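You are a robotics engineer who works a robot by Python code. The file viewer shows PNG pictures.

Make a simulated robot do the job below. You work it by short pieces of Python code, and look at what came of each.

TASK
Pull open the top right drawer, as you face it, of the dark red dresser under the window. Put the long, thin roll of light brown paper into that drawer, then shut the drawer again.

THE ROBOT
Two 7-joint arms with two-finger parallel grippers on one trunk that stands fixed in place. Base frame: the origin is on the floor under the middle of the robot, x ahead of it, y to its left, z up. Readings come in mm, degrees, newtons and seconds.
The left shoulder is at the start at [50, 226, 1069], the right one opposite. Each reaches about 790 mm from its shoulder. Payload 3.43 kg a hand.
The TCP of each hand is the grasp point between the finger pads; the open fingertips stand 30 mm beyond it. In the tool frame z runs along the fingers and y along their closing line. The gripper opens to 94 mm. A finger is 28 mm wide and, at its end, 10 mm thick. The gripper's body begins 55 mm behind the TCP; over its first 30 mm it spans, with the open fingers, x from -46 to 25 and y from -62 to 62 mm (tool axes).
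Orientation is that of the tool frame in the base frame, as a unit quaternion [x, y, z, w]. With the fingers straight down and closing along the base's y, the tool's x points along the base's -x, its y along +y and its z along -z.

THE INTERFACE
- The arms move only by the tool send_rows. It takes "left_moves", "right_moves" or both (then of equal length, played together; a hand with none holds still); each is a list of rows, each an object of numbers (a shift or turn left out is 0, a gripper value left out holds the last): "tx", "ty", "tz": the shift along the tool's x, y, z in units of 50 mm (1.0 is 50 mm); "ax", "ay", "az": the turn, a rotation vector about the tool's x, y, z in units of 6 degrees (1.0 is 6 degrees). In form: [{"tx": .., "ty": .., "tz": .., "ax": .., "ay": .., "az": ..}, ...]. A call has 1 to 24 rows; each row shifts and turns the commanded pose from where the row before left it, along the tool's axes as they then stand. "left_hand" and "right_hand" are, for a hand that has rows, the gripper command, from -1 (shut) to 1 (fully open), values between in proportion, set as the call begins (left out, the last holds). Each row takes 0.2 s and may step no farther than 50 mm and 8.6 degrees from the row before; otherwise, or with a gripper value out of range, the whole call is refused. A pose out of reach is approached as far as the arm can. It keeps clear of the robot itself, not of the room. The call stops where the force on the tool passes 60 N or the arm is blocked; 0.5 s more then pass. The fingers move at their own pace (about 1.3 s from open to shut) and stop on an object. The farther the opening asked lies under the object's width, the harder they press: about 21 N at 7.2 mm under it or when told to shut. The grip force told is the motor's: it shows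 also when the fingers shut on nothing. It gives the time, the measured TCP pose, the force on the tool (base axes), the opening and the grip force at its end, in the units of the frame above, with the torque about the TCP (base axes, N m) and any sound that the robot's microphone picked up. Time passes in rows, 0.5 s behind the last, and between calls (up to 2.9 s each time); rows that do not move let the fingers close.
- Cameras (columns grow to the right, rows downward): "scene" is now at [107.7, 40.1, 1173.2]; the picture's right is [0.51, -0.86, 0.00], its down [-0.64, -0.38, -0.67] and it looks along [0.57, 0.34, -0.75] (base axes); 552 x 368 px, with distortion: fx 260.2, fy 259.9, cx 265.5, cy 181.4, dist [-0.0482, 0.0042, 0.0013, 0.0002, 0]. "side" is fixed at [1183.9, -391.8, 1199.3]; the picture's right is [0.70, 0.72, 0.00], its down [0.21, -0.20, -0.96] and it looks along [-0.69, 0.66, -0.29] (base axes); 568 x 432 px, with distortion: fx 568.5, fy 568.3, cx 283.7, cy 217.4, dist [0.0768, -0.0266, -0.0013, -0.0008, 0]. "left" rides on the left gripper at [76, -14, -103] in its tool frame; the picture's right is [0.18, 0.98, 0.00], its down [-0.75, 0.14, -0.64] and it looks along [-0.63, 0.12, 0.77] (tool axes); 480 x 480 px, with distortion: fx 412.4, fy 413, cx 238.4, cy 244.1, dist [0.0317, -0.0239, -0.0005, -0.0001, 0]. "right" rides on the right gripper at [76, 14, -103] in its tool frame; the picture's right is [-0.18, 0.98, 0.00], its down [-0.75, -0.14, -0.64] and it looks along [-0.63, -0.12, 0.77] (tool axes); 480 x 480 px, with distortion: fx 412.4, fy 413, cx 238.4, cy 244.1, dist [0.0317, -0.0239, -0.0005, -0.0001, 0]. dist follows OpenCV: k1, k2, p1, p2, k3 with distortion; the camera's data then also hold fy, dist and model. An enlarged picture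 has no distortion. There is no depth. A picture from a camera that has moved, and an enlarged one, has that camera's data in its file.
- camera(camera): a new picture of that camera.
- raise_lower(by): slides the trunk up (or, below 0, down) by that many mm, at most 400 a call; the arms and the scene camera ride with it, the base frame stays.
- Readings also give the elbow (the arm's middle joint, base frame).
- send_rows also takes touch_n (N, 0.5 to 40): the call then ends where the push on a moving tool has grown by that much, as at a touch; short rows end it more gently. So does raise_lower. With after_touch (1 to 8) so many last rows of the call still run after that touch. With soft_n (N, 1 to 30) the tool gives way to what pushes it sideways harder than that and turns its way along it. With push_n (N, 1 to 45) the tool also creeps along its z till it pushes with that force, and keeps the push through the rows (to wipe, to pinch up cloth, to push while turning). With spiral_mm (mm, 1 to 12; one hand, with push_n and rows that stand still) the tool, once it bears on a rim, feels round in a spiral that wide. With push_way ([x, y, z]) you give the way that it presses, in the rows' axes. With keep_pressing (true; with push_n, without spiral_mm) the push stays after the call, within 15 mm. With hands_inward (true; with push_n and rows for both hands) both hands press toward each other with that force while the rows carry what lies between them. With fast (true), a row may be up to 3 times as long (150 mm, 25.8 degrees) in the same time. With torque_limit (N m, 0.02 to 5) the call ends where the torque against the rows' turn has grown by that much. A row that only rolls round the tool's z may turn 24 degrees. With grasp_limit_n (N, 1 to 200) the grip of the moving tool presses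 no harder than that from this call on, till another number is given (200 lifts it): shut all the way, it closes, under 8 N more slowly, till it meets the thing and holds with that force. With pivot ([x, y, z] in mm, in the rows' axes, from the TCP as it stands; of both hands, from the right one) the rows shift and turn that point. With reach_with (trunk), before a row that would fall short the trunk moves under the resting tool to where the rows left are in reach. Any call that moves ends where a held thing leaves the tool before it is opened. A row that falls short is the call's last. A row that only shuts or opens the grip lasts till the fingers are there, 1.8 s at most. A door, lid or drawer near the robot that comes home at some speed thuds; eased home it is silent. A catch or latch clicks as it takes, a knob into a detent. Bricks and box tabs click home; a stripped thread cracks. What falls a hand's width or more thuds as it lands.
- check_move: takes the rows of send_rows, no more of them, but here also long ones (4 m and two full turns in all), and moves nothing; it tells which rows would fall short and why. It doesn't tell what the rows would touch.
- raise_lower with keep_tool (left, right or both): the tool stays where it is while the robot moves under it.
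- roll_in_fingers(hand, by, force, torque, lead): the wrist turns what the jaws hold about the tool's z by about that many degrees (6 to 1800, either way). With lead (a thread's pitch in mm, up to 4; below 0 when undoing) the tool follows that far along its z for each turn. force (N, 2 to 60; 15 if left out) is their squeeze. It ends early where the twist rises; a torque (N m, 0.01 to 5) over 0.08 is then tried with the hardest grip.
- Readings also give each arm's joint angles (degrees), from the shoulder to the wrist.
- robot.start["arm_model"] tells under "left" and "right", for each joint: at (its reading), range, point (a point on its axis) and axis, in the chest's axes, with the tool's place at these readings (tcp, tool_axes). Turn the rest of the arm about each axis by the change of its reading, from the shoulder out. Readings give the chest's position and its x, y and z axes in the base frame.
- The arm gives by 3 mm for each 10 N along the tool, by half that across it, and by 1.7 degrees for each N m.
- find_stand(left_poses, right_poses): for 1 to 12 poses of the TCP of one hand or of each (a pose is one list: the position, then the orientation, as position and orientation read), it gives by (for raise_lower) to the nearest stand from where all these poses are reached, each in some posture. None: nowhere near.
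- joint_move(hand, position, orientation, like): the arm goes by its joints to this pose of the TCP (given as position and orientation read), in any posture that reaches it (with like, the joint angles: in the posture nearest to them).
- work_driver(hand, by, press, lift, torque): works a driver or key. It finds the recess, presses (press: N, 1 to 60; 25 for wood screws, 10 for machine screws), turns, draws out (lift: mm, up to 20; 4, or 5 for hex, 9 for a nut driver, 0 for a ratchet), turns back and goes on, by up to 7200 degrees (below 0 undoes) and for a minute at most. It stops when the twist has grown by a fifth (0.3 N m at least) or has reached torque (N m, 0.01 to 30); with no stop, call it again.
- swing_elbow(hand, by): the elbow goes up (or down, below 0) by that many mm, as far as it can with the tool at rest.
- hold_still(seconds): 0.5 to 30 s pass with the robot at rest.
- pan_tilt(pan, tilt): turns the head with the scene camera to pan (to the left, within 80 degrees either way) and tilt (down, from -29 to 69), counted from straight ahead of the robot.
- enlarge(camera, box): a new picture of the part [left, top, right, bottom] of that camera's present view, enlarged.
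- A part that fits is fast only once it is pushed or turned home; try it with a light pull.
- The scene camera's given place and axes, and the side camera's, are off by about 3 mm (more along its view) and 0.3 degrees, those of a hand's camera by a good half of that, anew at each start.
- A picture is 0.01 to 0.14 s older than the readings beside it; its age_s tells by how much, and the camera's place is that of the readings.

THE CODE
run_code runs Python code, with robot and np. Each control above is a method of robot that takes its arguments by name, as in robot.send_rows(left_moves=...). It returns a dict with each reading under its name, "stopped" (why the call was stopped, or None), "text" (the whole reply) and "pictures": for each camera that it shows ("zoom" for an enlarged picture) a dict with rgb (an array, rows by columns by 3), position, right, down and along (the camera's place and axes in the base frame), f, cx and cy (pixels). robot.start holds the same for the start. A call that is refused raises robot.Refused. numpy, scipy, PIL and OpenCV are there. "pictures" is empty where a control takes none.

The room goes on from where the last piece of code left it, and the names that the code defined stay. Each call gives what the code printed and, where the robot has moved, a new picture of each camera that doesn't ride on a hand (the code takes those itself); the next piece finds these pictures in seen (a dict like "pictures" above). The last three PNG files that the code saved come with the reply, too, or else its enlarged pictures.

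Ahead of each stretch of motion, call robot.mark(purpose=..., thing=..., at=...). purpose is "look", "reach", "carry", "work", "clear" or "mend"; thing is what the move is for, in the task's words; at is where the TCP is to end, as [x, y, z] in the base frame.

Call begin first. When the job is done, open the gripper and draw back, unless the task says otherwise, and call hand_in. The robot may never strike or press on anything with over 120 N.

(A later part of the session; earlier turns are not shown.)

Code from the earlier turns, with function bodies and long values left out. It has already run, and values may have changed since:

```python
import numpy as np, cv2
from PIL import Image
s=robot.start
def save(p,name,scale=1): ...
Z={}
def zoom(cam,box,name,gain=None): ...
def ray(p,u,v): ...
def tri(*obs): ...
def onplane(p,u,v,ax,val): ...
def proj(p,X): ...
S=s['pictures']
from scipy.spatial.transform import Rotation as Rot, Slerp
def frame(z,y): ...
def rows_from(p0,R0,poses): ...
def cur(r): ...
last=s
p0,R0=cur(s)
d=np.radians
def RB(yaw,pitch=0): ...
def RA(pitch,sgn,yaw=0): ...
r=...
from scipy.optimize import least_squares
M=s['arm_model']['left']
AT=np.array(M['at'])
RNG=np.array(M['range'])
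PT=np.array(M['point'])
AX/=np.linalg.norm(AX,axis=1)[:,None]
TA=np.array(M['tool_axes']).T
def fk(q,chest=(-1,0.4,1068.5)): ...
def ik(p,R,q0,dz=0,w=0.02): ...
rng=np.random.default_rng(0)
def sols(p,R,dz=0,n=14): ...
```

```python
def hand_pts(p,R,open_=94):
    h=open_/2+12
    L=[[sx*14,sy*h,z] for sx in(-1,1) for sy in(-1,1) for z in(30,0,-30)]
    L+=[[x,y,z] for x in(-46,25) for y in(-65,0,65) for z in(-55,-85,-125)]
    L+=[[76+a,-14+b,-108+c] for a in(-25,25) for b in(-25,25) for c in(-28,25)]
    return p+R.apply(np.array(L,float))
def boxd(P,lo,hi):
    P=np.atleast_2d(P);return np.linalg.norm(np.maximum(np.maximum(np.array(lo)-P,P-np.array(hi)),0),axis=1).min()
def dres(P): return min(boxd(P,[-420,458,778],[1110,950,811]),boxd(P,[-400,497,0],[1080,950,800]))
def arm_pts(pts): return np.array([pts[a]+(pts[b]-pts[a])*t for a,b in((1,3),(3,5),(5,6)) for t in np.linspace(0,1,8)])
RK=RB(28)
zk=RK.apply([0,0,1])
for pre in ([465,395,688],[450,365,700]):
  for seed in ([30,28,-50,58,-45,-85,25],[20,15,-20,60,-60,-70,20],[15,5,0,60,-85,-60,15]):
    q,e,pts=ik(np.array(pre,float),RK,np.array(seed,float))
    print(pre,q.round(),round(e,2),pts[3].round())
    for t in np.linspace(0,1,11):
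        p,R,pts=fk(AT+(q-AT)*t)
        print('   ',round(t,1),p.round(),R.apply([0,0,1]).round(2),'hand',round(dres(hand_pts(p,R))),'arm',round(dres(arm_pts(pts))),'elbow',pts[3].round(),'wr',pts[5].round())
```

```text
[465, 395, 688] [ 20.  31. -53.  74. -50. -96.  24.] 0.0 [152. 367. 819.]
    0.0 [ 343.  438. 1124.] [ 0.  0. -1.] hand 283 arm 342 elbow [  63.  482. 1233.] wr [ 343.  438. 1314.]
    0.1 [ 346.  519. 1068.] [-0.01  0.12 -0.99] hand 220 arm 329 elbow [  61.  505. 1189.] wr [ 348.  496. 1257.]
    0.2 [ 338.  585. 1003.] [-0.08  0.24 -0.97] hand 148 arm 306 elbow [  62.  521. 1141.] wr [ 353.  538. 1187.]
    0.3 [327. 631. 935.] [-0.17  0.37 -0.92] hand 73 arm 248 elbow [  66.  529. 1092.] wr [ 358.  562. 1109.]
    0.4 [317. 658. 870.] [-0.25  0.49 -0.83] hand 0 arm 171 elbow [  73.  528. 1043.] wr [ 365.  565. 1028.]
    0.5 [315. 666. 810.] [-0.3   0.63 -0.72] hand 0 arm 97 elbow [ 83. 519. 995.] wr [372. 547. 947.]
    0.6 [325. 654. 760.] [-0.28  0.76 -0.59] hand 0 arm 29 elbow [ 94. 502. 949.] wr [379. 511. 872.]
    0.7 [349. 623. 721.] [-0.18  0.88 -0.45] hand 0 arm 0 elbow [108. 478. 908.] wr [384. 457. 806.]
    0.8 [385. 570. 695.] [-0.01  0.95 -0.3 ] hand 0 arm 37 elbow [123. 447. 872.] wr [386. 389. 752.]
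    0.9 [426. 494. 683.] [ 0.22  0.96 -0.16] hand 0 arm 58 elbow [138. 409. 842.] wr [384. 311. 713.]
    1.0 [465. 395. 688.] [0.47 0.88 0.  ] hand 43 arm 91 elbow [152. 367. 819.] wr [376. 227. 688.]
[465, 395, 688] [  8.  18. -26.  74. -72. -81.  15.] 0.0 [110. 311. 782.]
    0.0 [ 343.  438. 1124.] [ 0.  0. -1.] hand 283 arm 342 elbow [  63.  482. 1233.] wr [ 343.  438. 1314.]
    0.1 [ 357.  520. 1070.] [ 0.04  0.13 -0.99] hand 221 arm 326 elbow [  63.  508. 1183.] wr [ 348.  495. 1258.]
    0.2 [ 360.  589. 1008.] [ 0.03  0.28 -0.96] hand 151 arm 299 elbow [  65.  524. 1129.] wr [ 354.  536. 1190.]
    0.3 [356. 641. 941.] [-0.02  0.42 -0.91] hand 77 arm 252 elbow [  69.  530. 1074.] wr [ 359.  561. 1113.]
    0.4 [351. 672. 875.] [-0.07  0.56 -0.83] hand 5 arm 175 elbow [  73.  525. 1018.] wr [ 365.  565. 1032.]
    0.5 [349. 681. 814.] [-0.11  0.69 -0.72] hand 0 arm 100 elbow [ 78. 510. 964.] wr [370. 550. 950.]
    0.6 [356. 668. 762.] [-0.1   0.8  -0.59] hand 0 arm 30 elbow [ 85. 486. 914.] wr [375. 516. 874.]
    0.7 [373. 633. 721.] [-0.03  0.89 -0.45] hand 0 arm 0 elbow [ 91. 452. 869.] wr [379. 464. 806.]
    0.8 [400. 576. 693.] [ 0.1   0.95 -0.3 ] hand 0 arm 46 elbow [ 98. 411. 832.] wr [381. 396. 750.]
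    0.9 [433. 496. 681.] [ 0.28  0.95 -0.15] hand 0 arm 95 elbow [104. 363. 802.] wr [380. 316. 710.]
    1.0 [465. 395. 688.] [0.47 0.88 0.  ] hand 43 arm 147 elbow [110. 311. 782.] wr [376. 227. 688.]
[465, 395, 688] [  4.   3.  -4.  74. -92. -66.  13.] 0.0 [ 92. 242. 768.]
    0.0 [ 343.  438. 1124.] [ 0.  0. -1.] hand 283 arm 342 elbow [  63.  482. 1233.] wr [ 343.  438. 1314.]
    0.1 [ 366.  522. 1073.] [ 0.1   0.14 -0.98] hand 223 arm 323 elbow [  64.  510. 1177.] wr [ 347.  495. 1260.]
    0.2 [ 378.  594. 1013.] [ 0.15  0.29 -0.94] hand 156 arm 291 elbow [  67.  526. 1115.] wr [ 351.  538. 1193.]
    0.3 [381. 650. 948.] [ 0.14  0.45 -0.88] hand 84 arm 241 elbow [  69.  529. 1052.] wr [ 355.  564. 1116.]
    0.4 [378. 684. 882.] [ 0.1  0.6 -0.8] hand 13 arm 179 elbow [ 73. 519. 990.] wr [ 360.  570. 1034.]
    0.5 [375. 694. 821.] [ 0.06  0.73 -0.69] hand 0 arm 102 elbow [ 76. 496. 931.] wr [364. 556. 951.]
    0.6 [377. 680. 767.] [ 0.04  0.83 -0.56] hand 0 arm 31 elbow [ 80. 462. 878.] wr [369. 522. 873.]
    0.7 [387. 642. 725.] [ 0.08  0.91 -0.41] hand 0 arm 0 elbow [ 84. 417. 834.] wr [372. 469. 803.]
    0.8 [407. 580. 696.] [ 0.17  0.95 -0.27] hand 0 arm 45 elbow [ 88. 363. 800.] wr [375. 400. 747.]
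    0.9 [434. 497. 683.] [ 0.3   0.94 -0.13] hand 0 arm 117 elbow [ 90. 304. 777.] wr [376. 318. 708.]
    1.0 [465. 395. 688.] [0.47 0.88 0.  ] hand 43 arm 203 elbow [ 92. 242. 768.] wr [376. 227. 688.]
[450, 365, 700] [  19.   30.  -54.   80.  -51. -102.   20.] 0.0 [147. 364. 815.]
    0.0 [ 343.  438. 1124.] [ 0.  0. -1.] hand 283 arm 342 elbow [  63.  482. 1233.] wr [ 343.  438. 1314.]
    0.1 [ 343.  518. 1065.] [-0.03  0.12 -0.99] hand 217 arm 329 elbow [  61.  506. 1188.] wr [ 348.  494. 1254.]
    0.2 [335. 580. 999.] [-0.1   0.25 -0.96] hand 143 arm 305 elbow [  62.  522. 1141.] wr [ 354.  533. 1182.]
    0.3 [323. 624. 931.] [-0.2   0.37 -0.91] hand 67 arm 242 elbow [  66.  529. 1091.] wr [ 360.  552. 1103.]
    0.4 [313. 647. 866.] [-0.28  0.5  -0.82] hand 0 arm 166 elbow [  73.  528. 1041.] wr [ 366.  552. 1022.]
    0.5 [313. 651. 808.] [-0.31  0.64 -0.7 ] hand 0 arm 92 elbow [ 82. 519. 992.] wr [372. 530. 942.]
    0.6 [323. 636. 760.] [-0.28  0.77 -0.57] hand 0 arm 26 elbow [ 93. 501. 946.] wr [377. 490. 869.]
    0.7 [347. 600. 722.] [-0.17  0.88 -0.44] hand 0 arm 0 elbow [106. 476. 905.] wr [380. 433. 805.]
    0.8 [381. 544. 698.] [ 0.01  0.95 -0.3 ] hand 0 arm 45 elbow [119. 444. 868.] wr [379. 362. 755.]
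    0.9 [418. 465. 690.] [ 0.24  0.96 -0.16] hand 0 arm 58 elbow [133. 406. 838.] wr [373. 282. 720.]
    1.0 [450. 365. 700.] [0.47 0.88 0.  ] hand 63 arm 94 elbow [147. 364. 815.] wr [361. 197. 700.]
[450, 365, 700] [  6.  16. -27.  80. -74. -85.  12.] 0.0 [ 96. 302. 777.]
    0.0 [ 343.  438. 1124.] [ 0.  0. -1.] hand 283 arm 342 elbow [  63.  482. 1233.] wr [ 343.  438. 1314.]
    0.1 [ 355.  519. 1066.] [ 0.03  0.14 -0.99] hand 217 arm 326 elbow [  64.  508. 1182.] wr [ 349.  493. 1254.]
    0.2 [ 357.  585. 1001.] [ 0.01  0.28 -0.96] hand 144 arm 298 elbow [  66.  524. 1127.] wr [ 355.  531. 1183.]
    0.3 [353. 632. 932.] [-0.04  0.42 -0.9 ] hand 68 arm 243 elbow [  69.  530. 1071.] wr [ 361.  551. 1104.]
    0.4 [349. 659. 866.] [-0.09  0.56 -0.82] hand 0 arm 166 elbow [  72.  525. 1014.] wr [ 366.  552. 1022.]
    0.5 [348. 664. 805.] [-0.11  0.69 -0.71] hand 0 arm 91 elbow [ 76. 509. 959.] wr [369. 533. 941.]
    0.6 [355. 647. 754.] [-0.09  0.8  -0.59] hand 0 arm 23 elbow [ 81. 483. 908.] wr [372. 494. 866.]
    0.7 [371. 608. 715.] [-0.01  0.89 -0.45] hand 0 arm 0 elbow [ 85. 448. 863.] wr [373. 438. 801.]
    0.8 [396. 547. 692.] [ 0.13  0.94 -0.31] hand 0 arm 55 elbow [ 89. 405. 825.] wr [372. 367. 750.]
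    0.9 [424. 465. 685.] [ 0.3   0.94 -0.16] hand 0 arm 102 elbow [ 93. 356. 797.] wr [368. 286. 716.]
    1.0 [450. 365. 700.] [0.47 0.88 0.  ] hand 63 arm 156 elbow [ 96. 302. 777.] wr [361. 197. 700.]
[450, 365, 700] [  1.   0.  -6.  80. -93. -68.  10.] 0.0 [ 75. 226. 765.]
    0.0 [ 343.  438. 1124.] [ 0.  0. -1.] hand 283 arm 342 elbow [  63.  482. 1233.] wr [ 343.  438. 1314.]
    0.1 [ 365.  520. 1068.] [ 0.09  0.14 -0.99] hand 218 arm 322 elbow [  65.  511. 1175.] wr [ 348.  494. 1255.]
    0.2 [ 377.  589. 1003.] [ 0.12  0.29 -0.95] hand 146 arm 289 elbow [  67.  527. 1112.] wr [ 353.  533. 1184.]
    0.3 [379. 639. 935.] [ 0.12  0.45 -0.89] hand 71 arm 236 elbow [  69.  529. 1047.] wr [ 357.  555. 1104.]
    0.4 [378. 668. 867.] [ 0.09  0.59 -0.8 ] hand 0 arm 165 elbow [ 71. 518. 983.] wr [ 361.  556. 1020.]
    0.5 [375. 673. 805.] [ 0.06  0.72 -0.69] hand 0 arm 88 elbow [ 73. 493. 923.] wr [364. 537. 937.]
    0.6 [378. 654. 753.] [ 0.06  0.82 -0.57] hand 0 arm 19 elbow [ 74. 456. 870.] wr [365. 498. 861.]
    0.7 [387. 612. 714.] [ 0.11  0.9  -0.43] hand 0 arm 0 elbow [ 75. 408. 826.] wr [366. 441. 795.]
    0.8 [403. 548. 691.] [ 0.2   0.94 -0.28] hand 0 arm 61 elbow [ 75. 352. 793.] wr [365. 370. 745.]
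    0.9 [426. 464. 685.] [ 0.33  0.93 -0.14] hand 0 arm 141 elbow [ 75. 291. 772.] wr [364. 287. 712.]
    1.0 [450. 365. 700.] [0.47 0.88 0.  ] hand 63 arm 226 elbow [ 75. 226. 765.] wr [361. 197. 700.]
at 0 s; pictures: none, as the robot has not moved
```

```python
sl=Slerp([0,1],Rot.concatenate([R0,RK]))
# rows only?
for via in ([[344,439,950]],[[344,380,950]],[[300,420,950]],[[400,400,930]],[[344,480,950],[400,380,880]]):
  for f in (0.0,0.4):
    poses=[(v,sl(f)) for v in via]+[([465,380,780],sl(0.85)),([465,395,688],RK),([500,464,688],RK),([500,224,688],RK)]
    print(via,f,robot.check_move(left_moves=rows_from(p0,R0,poses))['text'][:170])
for via,f in (([420,400,930],0.3),([420,400,930],0.5),([430,390,900],0.5),([400,410,980],0.3)):
  for seed in ([20,55,-50,90,20,-100,10],[50,55,-90,90,40,-100,10],[80,55,-110,90,60,-100,10],[110,55,-130,90,80,-100,10],[40,30,-60,90,0,-100,10]):
    q,e,pts=ik(np.array(via,float),sl(f),np.array(seed,float))
    T=[fk(AT+(q-AT)*t) for t in np.linspace(0,1,21)]
    u=np.array(via)-p0;u=u/np.linalg.norm(u)
    dev=max(np.linalg.norm(np.cross(p-p0,u)) for p,_,_ in T)
    print(via,f,q.round(),round(e,1),'elb',pts[3].round(),'dev',round(dev),'mid',T[10][0].round(),T[10][1].apply([0,0,1]).round(2),'clear',round(min(dres(hand_pts(p,R)) for p,R,_ in T)))
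```

```text
[[344, 439, 950]] 0.0 left hand would fall short: row 2, 3, 4, 5 (row 2: joint 1, 2 at its end (1 is at the shoulder); short by 48.0 mm and 18.0 degrees; another posture of the arm reaches the
[[344, 439, 950]] 0.4 left hand would fall short: row 2, 3, 4, 5 (row 2: joint 1, 2 at its end (1 is at the shoulder); short by 64.0 mm and 12.0 degrees; another posture of the arm reaches the
[[344, 380, 950]] 0.0 left hand would fall short: row 2, 3, 4, 5 (row 2: joint 1, 2 at its end (1 is at the shoulder); short by 50.0 mm and 19.0 degrees; another posture of the arm reaches the
[[344, 380, 950]] 0.4 left hand would fall short: row 2, 3, 4, 5 (row 2: joint 1, 2 at its end (1 is at the shoulder); short by 68.0 mm and 13.0 degrees; another posture of the arm reaches the
[[300, 420, 950]] 0.0 every row is in reach
[[300, 420, 950]] 0.4 left hand would fall short: row 2, 3, 4, 5 (row 2: joint 1, 2 at its end (1 is at the shoulder); short by 71.0 mm and 12.0 degrees; another posture of the arm reaches the
[[400, 400, 930]] 0.0 left hand would fall short: row 2, 3, 4, 5 (row 2: joint 1, 2 at its end (1 is at the shoulder); short by 42.0 mm and 20.0 degrees; another posture of the arm reaches the
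[[400, 400, 930]] 0.4 left hand would fall short: row 2, 3, 4, 5 (row 2: joint 1, 2 at its end (1 is at the shoulder); short by 58.0 mm and 14.0 degrees; another posture of the arm reaches the
[[344, 480, 950], [400, 380, 880]] 0.0 left hand would fall short: row 3, 4, 5, 6 (row 3: joint 1, 2 at its end (1 is at the shoulder); short by 36.0 mm and 23.0 degrees; another posture of the arm reaches the
[[344, 480, 950], [400, 380, 880]] 0.4 every row is in reach
[420, 400, 930] 0.3 [  66.   67.  -55.  114.   60. -115.   28.] 0.0 elb [ 175.  500. 1025.] dev 118 mid [322. 506. 974.] [-0.09  0.11 -0.99] clear 84
[420, 400, 930] 0.3 [  73.   69.  -63.  114.   62. -112.   29.] 0.0 elb [ 173.  503. 1039.] dev 119 mid [321. 506. 972.] [-0.08  0.09 -0.99] clear 84
[420, 400, 930] 0.3 [  97.   71.  -92.  114.   69. -104.   33.] 0.0 elb [ 168.  506. 1082.] dev 122 mid [320. 500. 959.] [-0.06  0.02 -1.  ] clear 87
[420, 400, 930] 0.3 [ 121.   68. -121.  114.   75.  -96.   36.] 0.0 elb [ 165.  501. 1126.] dev 120 mid [329. 483. 940.] [-0.04 -0.08 -1.  ] clear 69
[420, 400, 930] 0.3 [  66.   67.  -56.  114.   60. -115.   28.] 0.0 elb [ 175.  500. 1025.] dev 118 mid [322. 506. 974.] [-0.09  0.11 -0.99] clear 84
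[420, 400, 930] 0.5 [  82.   67.  -82.  121.   47. -115.   32.] 0.0 elb [ 184.  498. 1053.] dev 140 mid [311. 514. 948.] [-0.15  0.22 -0.96] clear 54
[420, 400, 930] 0.5 [  83.   67.  -82.  121.   47. -115.   32.] 0.0 elb [ 184.  498. 1053.] dev 140 mid [311. 514. 948.] [-0.15  0.22 -0.96] clear 54
[420, 400, 930] 0.5 [  95.   67.  -97.  121.   51. -111.   36.] 0.0 elb [ 185.  498. 1078.] dev 140 mid [311. 507. 940.] [-0.14  0.17 -0.98] clear 55
[420, 400, 930] 0.5 [ 119.   63. -124.  121.   59. -102.   42.] 0.0 elb [ 187.  490. 1131.] dev 133 mid [322. 483. 919.] [-0.12  0.06 -0.99] clear 63
[420, 400, 930] 0.5 [  83.   67.  -82.  121.   47. -115.   32.] 0.0 elb [ 184.  498. 1053.] dev 140 mid [311. 514. 948.] [-0.15  0.22 -0.96] clear 54
[430, 390, 900] 0.5 [  72.   64.  -76.  119.   42. -115.   33.] 0.0 elb [ 196.  490. 1027.] dev 146 mid [315. 518. 935.] [-0.17  0.24 -0.96] clear 32
[430, 390, 900] 0.5 [  72.   64.  -76.  119.   42. -115.   33.] 0.0 elb [ 196.  490. 1027.] dev 146 mid [315. 518. 935.] [-0.17  0.24 -0.96] clear 32
[430, 390, 900] 0.5 [  92.   64.  -99.  119.   49. -109.   39.] 0.0 elb [ 200.  490. 1069.] dev 145 mid [316. 507. 922.] [-0.16  0.16 -0.97] clear 39
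[430, 390, 900] 0.5 [ 114.   60. -125.  119.   57.  -99.   46.] 0.0 elb [ 207.  480. 1125.] dev 135 mid [328. 479. 900.] [-0.14  0.05 -0.99] clear 40
[430, 390, 900] 0.5 [  72.   64.  -76.  119.   42. -115.   33.] 0.0 elb [ 196.  490. 1027.] dev 146 mid [315. 518. 935.] [-0.17  0.24 -0.96] clear 32
[400, 410, 980] 0.3 [  89.   73.  -73.  116.   70. -115.   28.] 0.0 elb [ 156.  511. 1072.] dev 114 mid [310. 500. 994.] [-0.06  0.06 -1.  ] clear 120
[400, 410, 980] 0.3 [  89.   73.  -73.  116.   70. -115.   28.] 0.0 elb [ 156.  511. 1072.] dev 114 mid [310. 500. 994.] [-0.06  0.06 -1.  ] clear 120
[400, 410, 980] 0.3 [ 103.   74.  -89.  116.   73. -111.   30.] 0.0 elb [ 151.  512. 1092.] dev 116 mid [310. 498. 986.] [-0.05  0.02 -1.  ] clear 119
[400, 410, 980] 0.3 [ 128.   72. -117.  116.   78. -104.   32.] 0.0 elb [ 143.  509. 1129.] dev 117 mid [317. 485. 969.] [-0.02 -0.07 -1.  ] clear 106
[400, 410, 980] 0.3 [  89.   73.  -73.  116.   70. -115.   28.] 0.0 elb [ 156.  511. 1072.] dev 114 mid [310. 500. 994.] [-0.06  0.06 -1.  ] clear 120
at 0 s; pictures: scene, side
```

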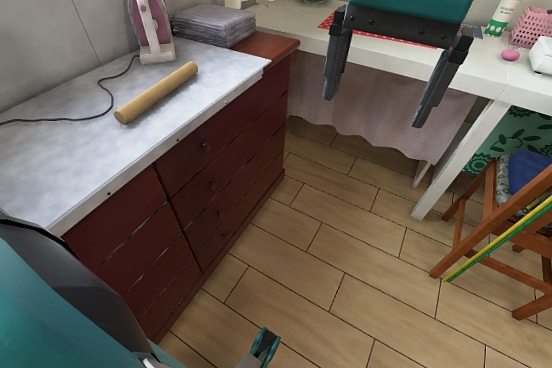

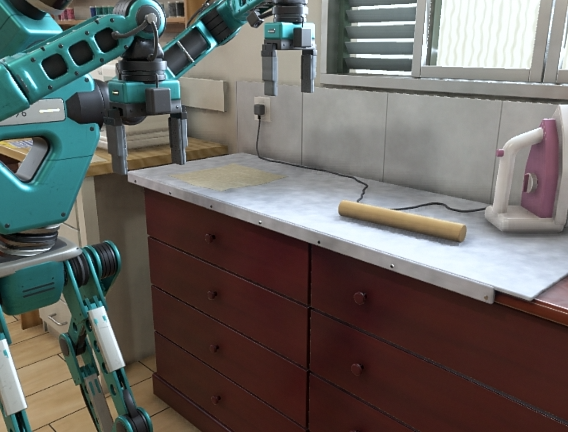

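```python
res=[]
for x in (450,490,520):
 for y in (310,350,390):
  for z in (880,930):
   for f in (0,0.2,0.4):
    for seed in ([55,45,-60,80,50,-100,10],[80,45,-90,80,60,-95,20]):
     via=np.array([x,y,z],float)
     q,e,pts=ik(via,sl(f),np.array(seed,float))
     if e>1: continue
     T=[fk(AT+(q-AT)*t) for t in np.linspace(0,1,13)]
     u=via-p0;u=u/np.linalg.norm(u)
     dev=max(np.linalg.norm(np.cross(p-p0,u)) for p,_,_ in T)
     L=sum(np.linalg.norm(T[i+1][0]-T[i][0]) for i in range(12))+np.linalg.norm(via-[465,395,688])
     res.append((round(L),round(dev),via,f,q.round(),pts[3].round(),round(min(dres(hand_pts(p,R)) for p,R,_ in T))))
res.sort(key=lambda t:t[0])
for r in res[:40]: print(*r)
```

```text
566 110 [450. 390. 880.] 0 [  56.   63.  -44.   95.   76. -106.   24.] [183. 489. 995.] 40
574 114 [450. 390. 880.] 0 [ 82.  69. -79.  95.  87. -93.  26.] [ 177.  502. 1054.] 36
586 123 [450. 390. 880.] 0.2 [  57.   61.  -49.  104.   60. -109.   26.] [190. 485. 993.] 53
589 112 [450. 390. 930.] 0 [  62.   61.  -42.   94.   78. -113.   25.] [ 195.  486. 1007.] 84
590 117 [450. 350. 880.] 0 [  56.   59.  -44.   99.   75. -108.   31.] [198. 478. 985.] 42
593 125 [450. 390. 880.] 0.2 [ 83.  66. -83. 104.  71. -98.  32.] [ 188.  497. 1055.] 45
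594 118 [450. 350. 880.] 0 [ 82.  65. -79.  99.  87. -94.  33.] [ 193.  494. 1051.] 36
598 114 [450. 390. 930.] 0 [  87.   68.  -77.   94.   90. -100.   26.] [ 182.  500. 1066.] 76
609 124 [450. 390. 930.] 0.2 [  66.   61.  -51.  104.   64. -115.   26.] [ 200.  485. 1014.] 91
612 117 [450. 350. 930.] 0 [  62.   57.  -42.   98.   78. -115.   32.] [211. 474. 999.] 80
612 129 [490. 390. 880.] 0 [  60.   55.  -44.   84.   70. -108.   20.] [217. 466. 987.] 35
613 127 [490. 390. 880.] 0 [ 82.  61. -78.  84.  86. -94.  22.] [ 211.  483. 1049.] 29
615 133 [450. 350. 880.] 0.2 [  58.   56.  -50.  106.   58. -114.   32.] [210. 469. 981.] 49
616 130 [450. 350. 880.] 0.2 [  83.   62.  -83.  106.   71. -100.   38.] [ 209.  484. 1052.] 42
616 117 [450. 350. 930.] 0 [  87.   65.  -76.   98.   90. -101.   33.] [ 197.  492. 1065.] 75
617 125 [450. 390. 930.] 0.2 [  88.   66.  -80.  104.   74. -104.   30.] [ 191.  495. 1068.] 81
618 142 [450. 390. 880.] 0.4 [  57.   59.  -56.  111.   42. -114.   26.] [198. 479. 987.] 31
623 141 [450. 390. 880.] 0.4 [  83.   63.  -88.  111.   53. -104.   36.] [ 203.  488. 1051.] 38
627 122 [450. 310. 880.] 0 [ 81.  61. -79. 101.  87. -94.  40.] [ 212.  483. 1048.] 40
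628 125 [450. 310. 880.] 0 [  56.   54.  -44.  101.   74. -110.   37.] [216. 463. 975.] 42
630 140 [490. 390. 880.] 0.2 [  61.   55.  -51.   94.   56. -109.   21.] [220. 465. 988.] 45
631 137 [490. 390. 880.] 0.2 [ 84.  60. -83.  94.  70. -97.  28.] [ 217.  479. 1052.] 36
632 130 [490. 350. 880.] 0 [ 81.  58. -78.  88.  85. -95.  29.] [ 223.  475. 1046.] 28
635 134 [490. 350. 880.] 0 [  60.   51.  -45.   88.   70. -109.   26.] [229. 455. 980.] 34
637 131 [450. 350. 930.] 0.2 [  72.   58.  -59.  106.   67. -115.   33.] [ 218.  475. 1024.] 83
638 130 [450. 350. 930.] 0.2 [  88.   61.  -80.  106.   75. -106.   37.] [ 212.  483. 1067.] 76
640 131 [490. 390. 930.] 0 [  66.   54.  -43.   83.   71. -114.   20.] [ 229.  463. 1004.] 75
641 129 [490. 390. 930.] 0 [  87.   61.  -76.   83.   87. -101.   22.] [ 215.  481. 1064.] 67
642 142 [450. 390. 930.] 0.4 [  75.   62.  -69.  111.   52. -115.   28.] [ 205.  485. 1034.] 65
646 141 [450. 390. 930.] 0.4 [  88.   63.  -85.  111.   57. -110.   32.] [ 203.  489. 1066.] 68
647 123 [450. 310. 930.] 0 [  65.   54.  -46.  101.   79. -115.   39.] [228. 462. 999.] 77
647 120 [450. 310. 930.] 0 [  87.   60.  -76.  101.   90. -101.   40.] [ 216.  481. 1064.] 73
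648 148 [450. 350. 880.] 0.4 [  83.   58.  -88.  112.   55. -108.   41.] [ 228.  472. 1047.] 42
649 152 [450. 350. 880.] 0.4 [  68.   56.  -70.  112.   47. -115.   35.] [ 224.  467. 1005.] 44
650 136 [450. 310. 880.] 0.2 [  83.   57.  -83.  108.   72. -103.   44.] [ 232.  468. 1048.] 37
653 143 [490. 350. 880.] 0.2 [ 83.  56. -83.  96.  70. -99.  34.] [ 235.  466. 1050.] 32
653 139 [520. 390. 880.] 0 [ 82.  56. -77.  75.  84. -95.  19.] [ 236.  465. 1046.] 21
655 142 [450. 310. 880.] 0.2 [  62.   52.  -55.  108.   60. -115.   39.] [232. 454. 984.] 44
657 149 [490. 350. 880.] 0.2 [  61.   50.  -51.   96.   55. -113.   27.] [236. 449. 980.] 40
657 141 [490. 390. 930.] 0.2 [  68.   54.  -50.   93.   58. -115.   20.] [ 230.  464. 1008.] 81
at 0 s; pictures: none, as the robot has not moved
```

```python
def show(r):
    global last
    last=r
    for k in ['stopped','t','left_position','left_orientation','left_contact_force','left_moment','left_gripper_width','left_gripper_force','left_joint angles','left_elbow','chest position']:
        print(k,r.get(k))
    known=('t:','left_','right_','trunk travel','chest ','head pan')
    for l in r['text'].splitlines():
        if not l.startswith(known): print('>>',l)
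via=np.array([440,395,930.]);Rv=sl(0.1)
q,e,pts=ik(via,Rv,np.array([72,64,-60,100,75,-108,27.]))
T=[fk(AT+(q-AT)*t) for t in np.linspace(0,1,21)]
cl=min(dres(hand_pts(p,R)) for p,R,_ in T);print(q.round(),e,cl)
assert e<1 and cl>70
robot.mark(purpose='reach',thing='knob of the top right drawer',at=[501,463,688])
show(robot.joint_move(hand='left',position=via.tolist(),orientation=Rv.as_quat().tolist(),like=q.tolist()))
from scipy.interpolate import PchipInterpolator
def path(r,wps,step=38,turn=7.5,ease=True):
    p,R=cur(r) if isinstance(r,dict) else r
    P=np.array([p]+[w[0] for w in wps],float);Rs=Rot.concatenate([R]+[w[1] for w in wps])
    seg=[max(np.linalg.norm(P[i+1]-P[i])/step,np.degrees((Rs[i].inv()*Rs[i+1]).magnitude())/turn,1e-3) for i in range(len(wps))]
    u=np.r_[0,np.cumsum(seg)];f=PchipInterpolator(u,P);S_=Slerp(u,Rs)
    uu=np.linspace(0,u[-1],400);PP=f(uu);RR=S_(uu)
    c=np.r_[0,np.cumsum(np.maximum(np.linalg.norm(np.diff(PP,axis=0),axis=1)/step,np.degrees((RR[:-1].inv()*RR[1:]).magnitude())/turn))]
    n=int(np.ceil(c[-1]+(1 if ease else 0)));w=np.ones(n)
    if ease and n>2: w[0]=.6;w[-1]=.4
    ts=np.clip(np.interp(np.cumsum(w)/w.sum()*c[-1],c,uu),0,u[-1])
    poses=[(f(t),S_(t)) for t in ts]
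    return rows_from(p,R,poses),poses
knob=np.array([511.5,481,687.8])
pre=knob-zk*85
rows,poses=path(last,[([458,362,790],sl(0.55)),(pre-zk*20+[0,0,15],sl(0.92)),(pre,RK)])
print(len(rows),robot.check_move(left_moves=rows)['text'])
qq=np.array(last['left_joint angles'])
for p,R in poses:
    qq,e,pts=ik(p,R,qq);print(p.round(),round(dres(hand_pts(p,R))),round(dres(arm_pts(pts))),qq.round(),pts[3].round())
```

```text
[  72.   67.  -59.  101.   77. -108.   27.] 0.00048396120073740216 88.27162797084884
stopped None
t 2.7
left_position [439.3, 393.9, 928.6]
left_orientation [0.019, 0.997, 0.075, 0.017]
left_contact_force [0.1, 0.0, -0.1]
left_moment [0.01, 0.0, -0.02]
left_gripper_width 94.2
left_gripper_force 0.1
left_joint angles [71.0, 66.4, -56.7, 100.9, 76.4, -109.4, 26.7]
left_elbow [183.9, 498.8, 1034.0]
chest position [-0.0, -1.2, 1067.3]
13 every row is in reach
[442. 388. 913.] 85 218 [  70.   65.  -59.  103.   72. -108.   28.] [ 186.  495. 1029.]
[446. 379. 888.] 69 208 [  68.   63.  -63.  106.   64. -107.   31.] [ 194.  489. 1019.]
[450. 372. 864.] 54 198 [  66.   61.  -67.  108.   55. -107.   33.] [ 202.  482. 1009.]
[453. 367. 841.] 43 188 [  65.   58.  -71.  109.   47. -107.   35.] [211. 474. 999.]
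[455. 364. 819.] 35 175 [  63.   56.  -76.  109.   38. -108.   37.] [218. 466. 987.]
[457. 362. 798.] 33 162 [  61.   53.  -81.  107.   30. -108.   39.] [225. 456. 976.]
[459. 362. 778.] 34 150 [  60.   50.  -86.  105.   22. -109.   40.] [231. 447. 965.]
[459. 365. 759.] 35 139 [  58.   48.  -90.  101.   15. -109.   41.] [236. 437. 954.]
[460. 370. 741.] 34 129 [  57.   45.  -95.   97.    9. -110.   43.] [239. 428. 943.]
[460. 377. 724.] 33 121 [  55.   43.  -99.   92.    3. -110.   44.] [242. 417. 931.]
[462. 385. 708.] 35 114 [  54.   40. -103.   85.   -2. -110.   46.] [244. 406. 919.]
[467. 398. 693.] 36 111 [  52.   37. -106.   77.   -6. -108.   47.] [246. 393. 907.]
[472. 406. 688.] 37 110 [  51.   36. -107.   72.   -8. -107.   48.] [246. 388. 902.]
at 3 s; pictures: scene, side
```

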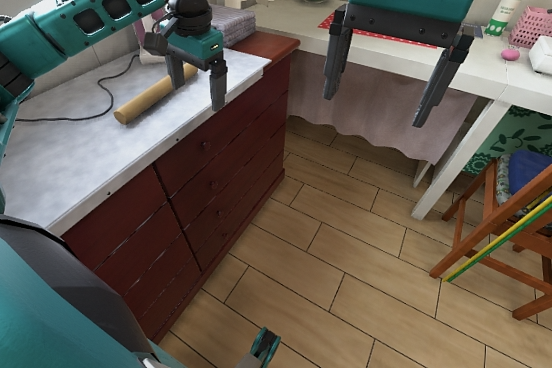

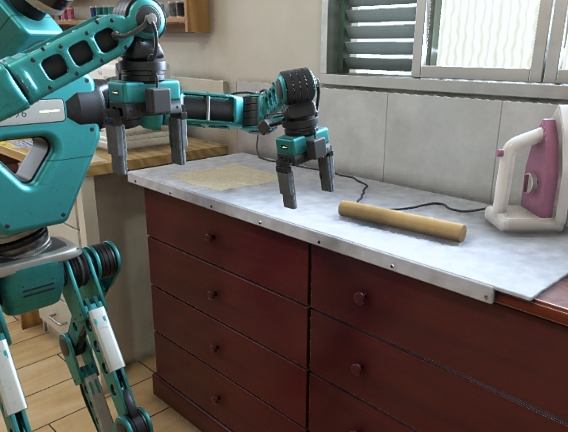

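```python
Lv=robot.camera(camera='left')['pictures']['left']
rows,poses=path(last,[([458,358,790],sl(0.55)),(pre-zk*20+[0,0,15],sl(0.92)),(pre,RK)])
chk=robot.check_move(left_moves=rows+rows_from(pre,RK,[([501,462,688],RK),([501,222,688],RK)]))['text'];print(chk)
if 'every row' in chk:
    show(robot.send_rows(left_moves=rows,left_hand=0.1))
    Lp=robot.camera(camera='left')['pictures']['left'];save(Lp,'Lp.png',2)
    print(proj(Lp,[511.8,475.2,687.6]))
    zoom('side',[230,220,400,350],'g_side',0.6)
```

```text
every row is in reach
stopped None
t 5.9
left_position [474.2, 407.4, 689.7]
left_orientation [0.17, 0.684, 0.688, 0.172]
left_contact_force [-0.2, 0.9, 0.4]
left_moment [-0.01, 0.02, 0.0]
left_gripper_width 52.0
left_gripper_force 0.0
left_joint angles [50.3, 36.0, -105.6, 72.2, -9.4, -107.0, 47.1]
left_elbow [240.7, 388.3, 900.6]
chest position [0.3, -0.5, 1069.3]
>> left joints allow a turn about the tool's z of: [240.0, -140.0]
[234.3 125.8]
g_side {'position': array([1183.9, -391.8, 1199.3]), 'right': array([0.6954, 0.7186, 0.    ]), 'down': array([ 0.2107, -0.2039, -0.9561]), 'along': array([-0.687 ,  0.6649, -0.2932]), 'f': 1903.7, 'cx': 179.6, 'cy': -8.8, 'age_s': 0.03} (434, 568, 3)
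at 6 s; pictures: scene, side, Lp.png, g_side.png
```

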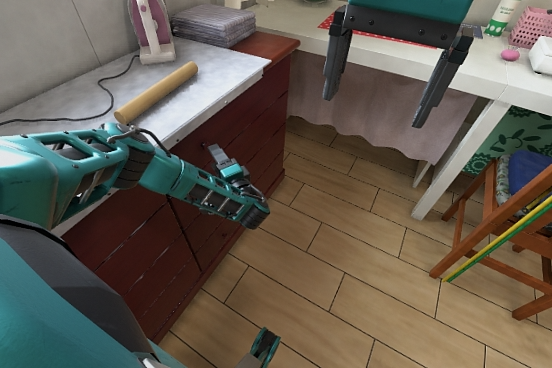

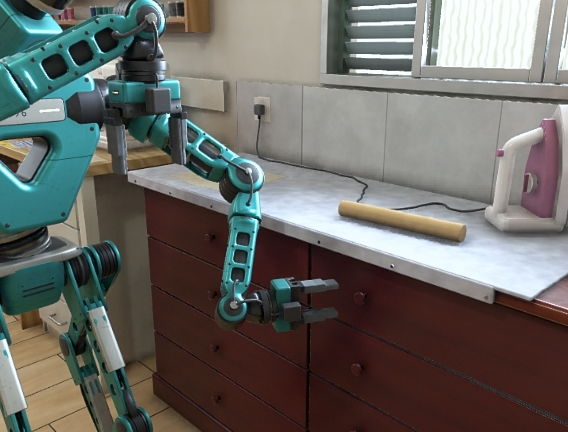

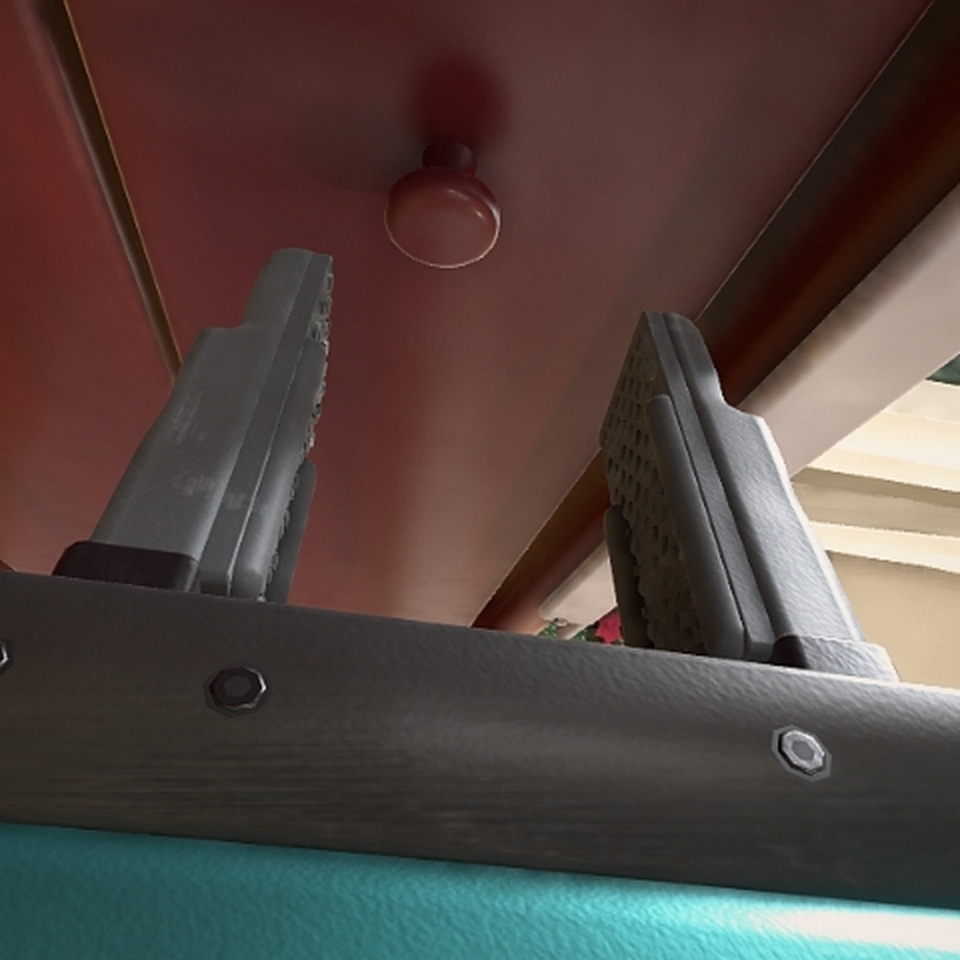

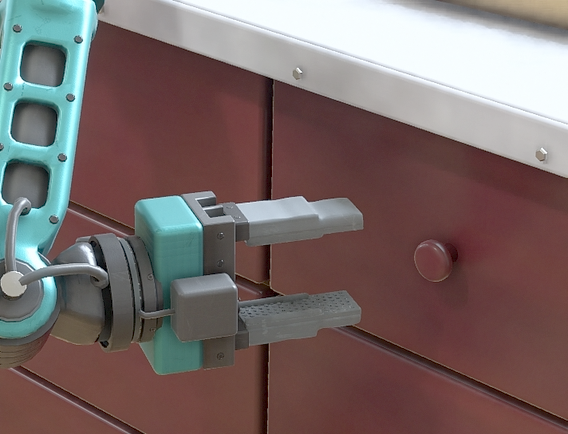

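```python
zoom('left',[170,50,280,160],'k_left2',0.6)
a=255*(np.asarray(Lv['rgb'])/255.)**0.6
Image.fromarray(a.astype(np.uint8)).resize((960,960),Image.LANCZOS).save('Lv.png')
print(proj(Lv,[511.8,475.2,687.6]),proj(Z['k_left'],[511.8,475.2,687.6]))
p,R=cur(last)
for sy in(-1,1):
    for sx in (-1,1): print(sx,sy,2*proj(Lp,p+R.apply([sx*14,sy*26,30])),proj(Z['g_side'],p+R.apply([sx*14,sy*26,30])))
```

```text
k_left2 {'position': array([358.1, 353.1, 673.2]), 'right': array([-0.1695,  0.0821,  0.9821]), 'down': array([ 0.3661, -0.92  ,  0.14  ]), 'along': array([0.915 , 0.3833, 0.1259]), 'f': 1803.8, 'cx': 298.3, 'cy': 844.3, 'age_s': 0.039} (480, 480, 3)
[275.6 111.5] [200.6 625.6]
-1 -1 [334.4 396.6] [364.4 317.8]
1 -1 [347.2 260. ] [348.1 298.3]
-1 1 [597.  437.6] [366.3 240.2]
1 1 [641.2 311.8] [349.7 222.2]
at 6 s; pictures: k_left2.png, Lv.png
```

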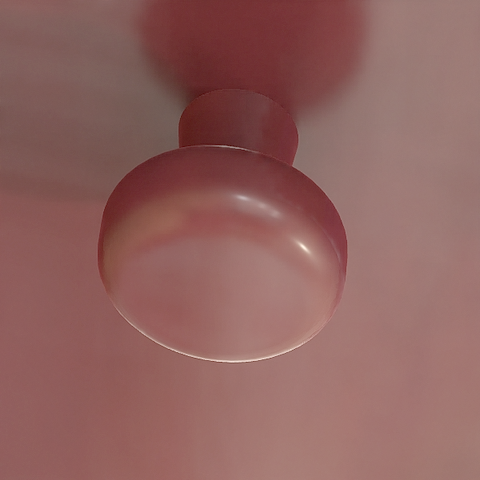

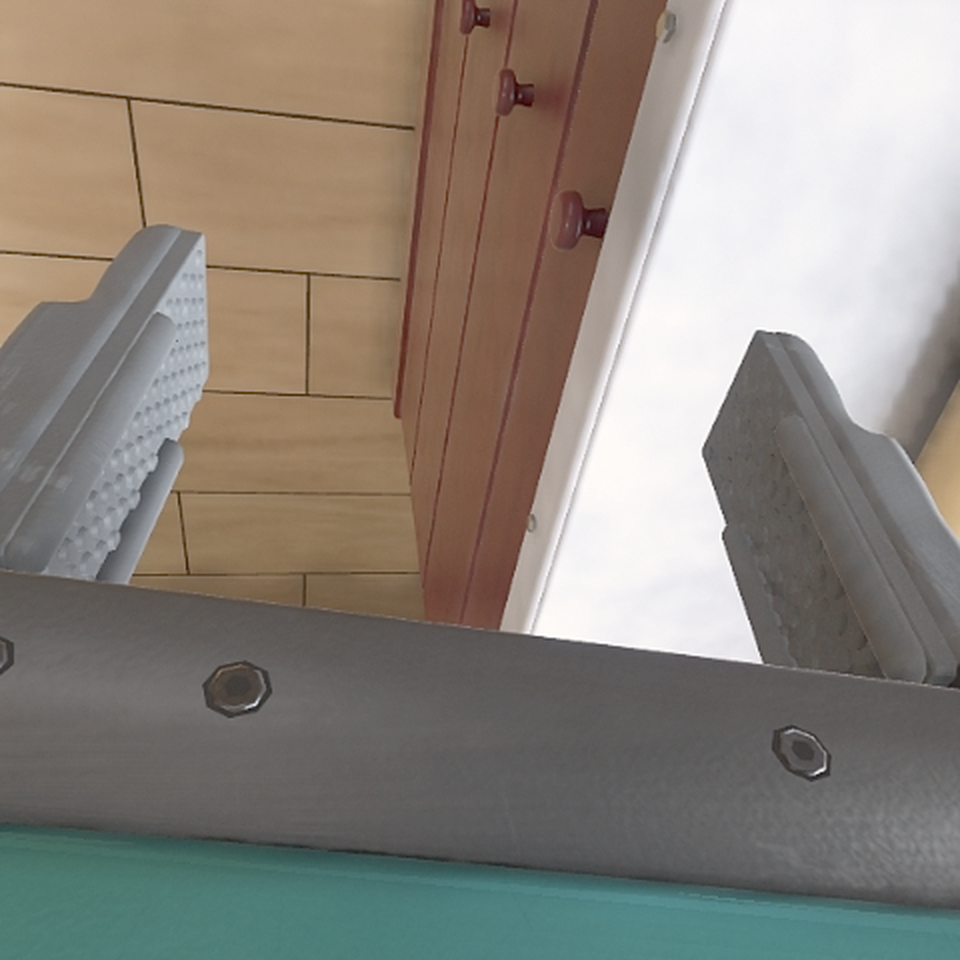

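```python
print('head',tri((Z['k_left2'],222.5,254),(Lv,283.5,110)))
print('head',tri((Z['k_left2'],222.5,254),(Lv,283.5,110),(Z['k_side'],281,203)))
print('head',tri((Z['k_left2'],222.5,254),(Lv,283.5,110),(Z['k_side'],281,203),(Z['k_scene'],287.5,198)))
print('stem base',onplane(Z['k_left2'],238,130,0,511),tri((Z['k_left2'],238,130),(Z['k_side'],318,187)))
print('dia',250/1803.8*((np.array([511,483,684])-Z['k_left2']['position'])@Z['k_left2']['along']))
print('drawer top edge',onplane(Lp,460,2,1,501),onplane(Lp,360,145,1,501),onplane(Lp,237,312,1,501))
print('drawer bottom edge',onplane(Lp,32,0,1,501),onplane(Lp,91,180,1,501))
```

```text
head (array([512.9, 484.4, 680.7]), [0.0, 0.0])
head (array([510.2, 483.1, 683.8]), [3.3, 1.2, 3.2])
head (array([511.4, 481.9, 684. ]), [3.6, 1.3, 3.8, 3.6])
stem base [511.  499.9 680.6] (array([509.4, 500.1, 683.3]), [3.0, 3.0])
dia 26.47936162545736
drawer top edge [452.5 501.  760.5] [541.5 501.  763. ] [980.5 501.  766.1]
drawer bottom edge [490.  501.  598.9] [632.  501.  600.1]
at 6 s; pictures: none, as the robot has not moved
```

```python
head=np.array([512.7,484.3,681.2])
G=head-RK.apply([3,0,20]);print(G)
robot.mark(purpose='reach',thing='knob of the top right drawer',at=G.round().tolist())
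rows,poses=path(last,[(G-zk*28,RK),(G,RK)],step=18)
show(robot.send_rows(left_moves=rows))
Lg=robot.camera(camera='left')['pictures']['left']
p,R=cur(last)
if np.linalg.norm(p-G)<3.5 and np.linalg.norm(last['left_contact_force'])<5:
    show(robot.send_rows(left_moves=[{}],left_hand=-1))
Lg2=robot.camera(camera='left')['pictures']['left']
Image.fromarray((255*(np.hstack([Lg['rgb'],Lg2['rgb']])/255.)**0.7).astype(np.uint8)).save('Lg.png')
zoom('side',[300,260,400,340],'g_side',0.6)
```

```text
[505.95941152 465.23263345 681.2       ]
stopped None
t 7.2
left_position [505.4, 465.9, 680.7]
left_orientation [0.171, 0.687, 0.686, 0.171]
left_contact_force [-0.2, -0.6, 0.9]
left_moment [0.0, 0.04, 0.01]
left_gripper_width 52.0
left_gripper_force 0.2
left_joint angles [51.4, 36.0, -106.3, 59.6, -8.0, -94.2, 48.7]
left_elbow [246.8, 389.2, 901.9]
chest position [0.3, -0.5, 1069.0]
>> left joints allow a turn about the tool's z of: [230.0, -140.0]
stopped None
t 8.2
left_position [504.9, 465.9, 681.9]
left_orientation [0.17, 0.686, 0.686, 0.172]
left_contact_force [-0.4, 0.2, 3.4]
left_moment [0.02, -0.06, -0.01]
left_gripper_width 25.6
left_gripper_force 21.0
left_joint angles [51.5, 36.1, -106.3, 59.8, -8.1, -94.3, 48.6]
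left_elbow [246.8, 389.2, 901.9]
chest position [-0.0, -0.7, 1069.0]
>> left joints allow a turn about the tool's z of: [230.0, -140.0]
g_side {'position': array([1183.9, -391.8, 1199.3]), 'right': array([0.6954, 0.7186, 0.    ]), 'down': array([ 0.2107, -0.2039, -0.9561]), 'along': array([-0.687 ,  0.6649, -0.2932]), 'f': 3090.7, 'cx': -75.6, 'cy': -231.1, 'age_s': 0.051} (434, 568, 3)
at 8 s; pictures: scene, side, Lg.png, g_side.png
```

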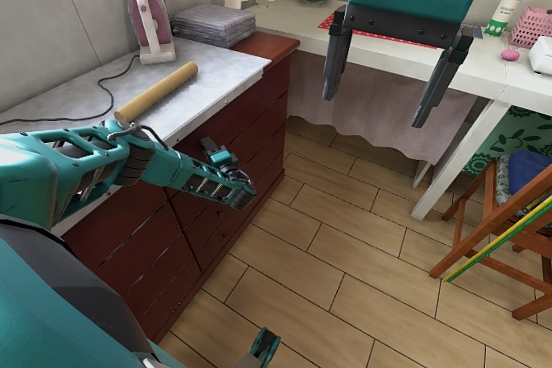

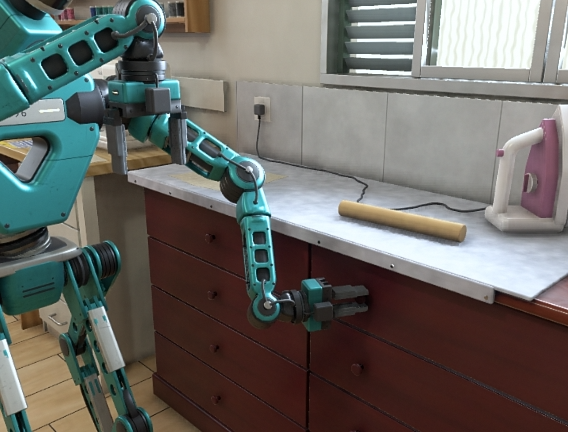

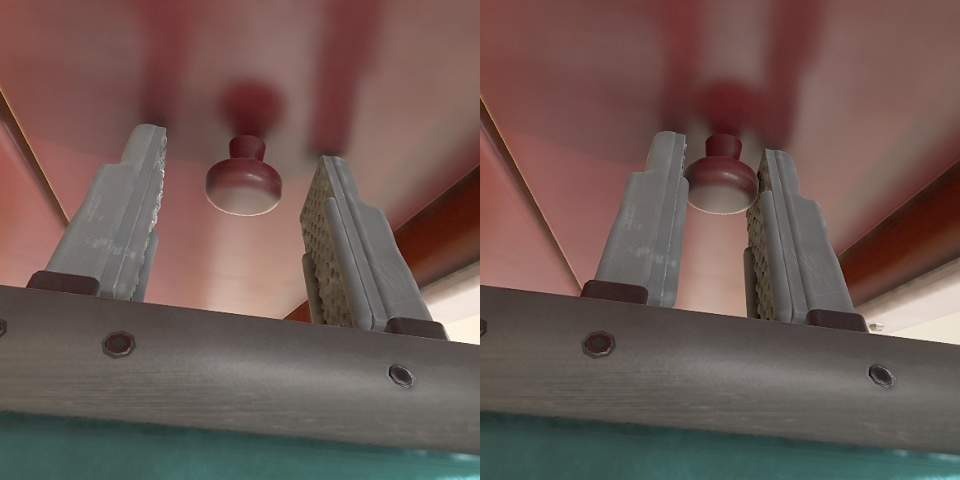

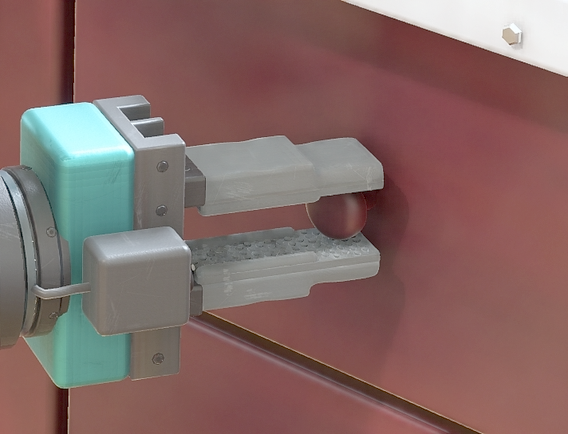

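```python
def lin(R,dirv,steps):
    t=R.inv().apply(np.array(dirv,float))/50
    return [dict(tx=float(t[0]*k),ty=float(t[1]*k),tz=float(t[2]*k)) for k in steps]
G0,RG=cur(last)
robot.mark(purpose='work',thing='top right drawer',at=[505,230,682])
show(robot.send_rows(left_moves=lin(RK,[-0.002,-1,0.003],[3,6,10,15,20,22,22,22,22,20,15,8])))
Lo=robot.camera(camera='left')['pictures']['left']
Image.fromarray((255*(np.hstack([Lg2['rgb'],Lo['rgb']])/255.)**0.7).astype(np.uint8)).save('Lg.png')
```

```text
stopped None
t 11.0
left_position [505.6, 285.4, 683.4]
left_orientation [0.168, 0.685, 0.689, 0.169]
left_contact_force [0.2, 9.3, -0.6]
left_moment [0.09, -0.02, 0.05]
left_gripper_width 25.6
left_gripper_force 20.6
left_joint angles [49.9, 15.6, -103.6, 56.6, -7.1, -111.1, 42.3]
left_elbow [274.5, 289.0, 875.5]
chest position [0.3, -0.1, 1069.1]
>> left joints allow a turn about the tool's z of: [230.0, -150.0]
at 11 s; pictures: scene, side, Lg.png
```

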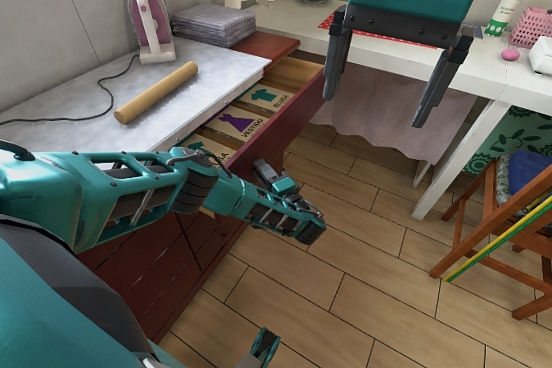

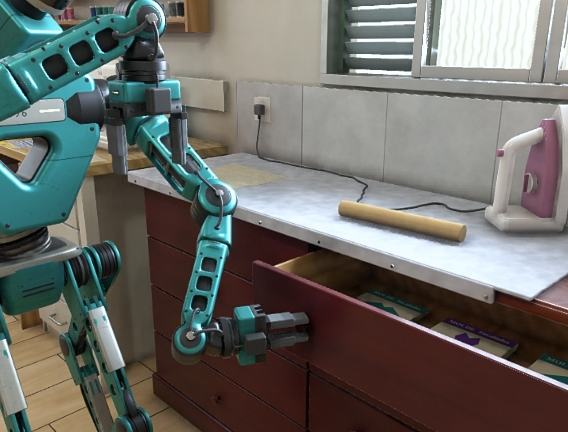

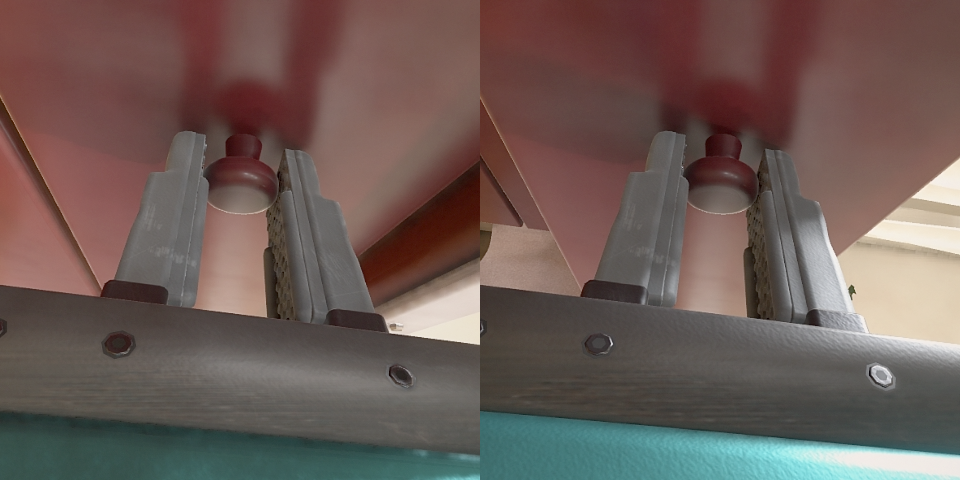

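```python
zoom('scene',[170,45,335,175],'c_scene',0.6)
zoom('side',[240,235,568,420],'c_side',0.55)
for n in (50,70,90): print(n,robot.check_move(left_moves=lin(RK,[0,-1,0],[n])+[{'tz':-0.7}])['text'])
```

```text
c_scene {'position': array([ 107.7,   40.6, 1173.1]), 'right': array([ 0.5102, -0.86  ,  0.0005]), 'down': array([-0.6408, -0.3805, -0.6668]), 'along': array([ 0.5736,  0.3399, -0.7453]), 'f': 727.1, 'cx': 313.4, 'cy': 390.1, 'age_s': 0.019} (372, 552, 3)
c_side {'position': array([1183.9, -391.8, 1199.3]), 'right': array([0.6954, 0.7186, 0.    ]), 'down': array([ 0.2107, -0.2039, -0.9561]), 'along': array([-0.687 ,  0.6649, -0.2932]), 'f': 997.9, 'cx': 76.6, 'cy': 56.1, 'age_s': 0.024} (434, 568, 3)
50 every row is in reach
70 every row is in reach
90 every row is in reach
at 11 s; pictures: scene, side, c_scene.png, c_side.png
```

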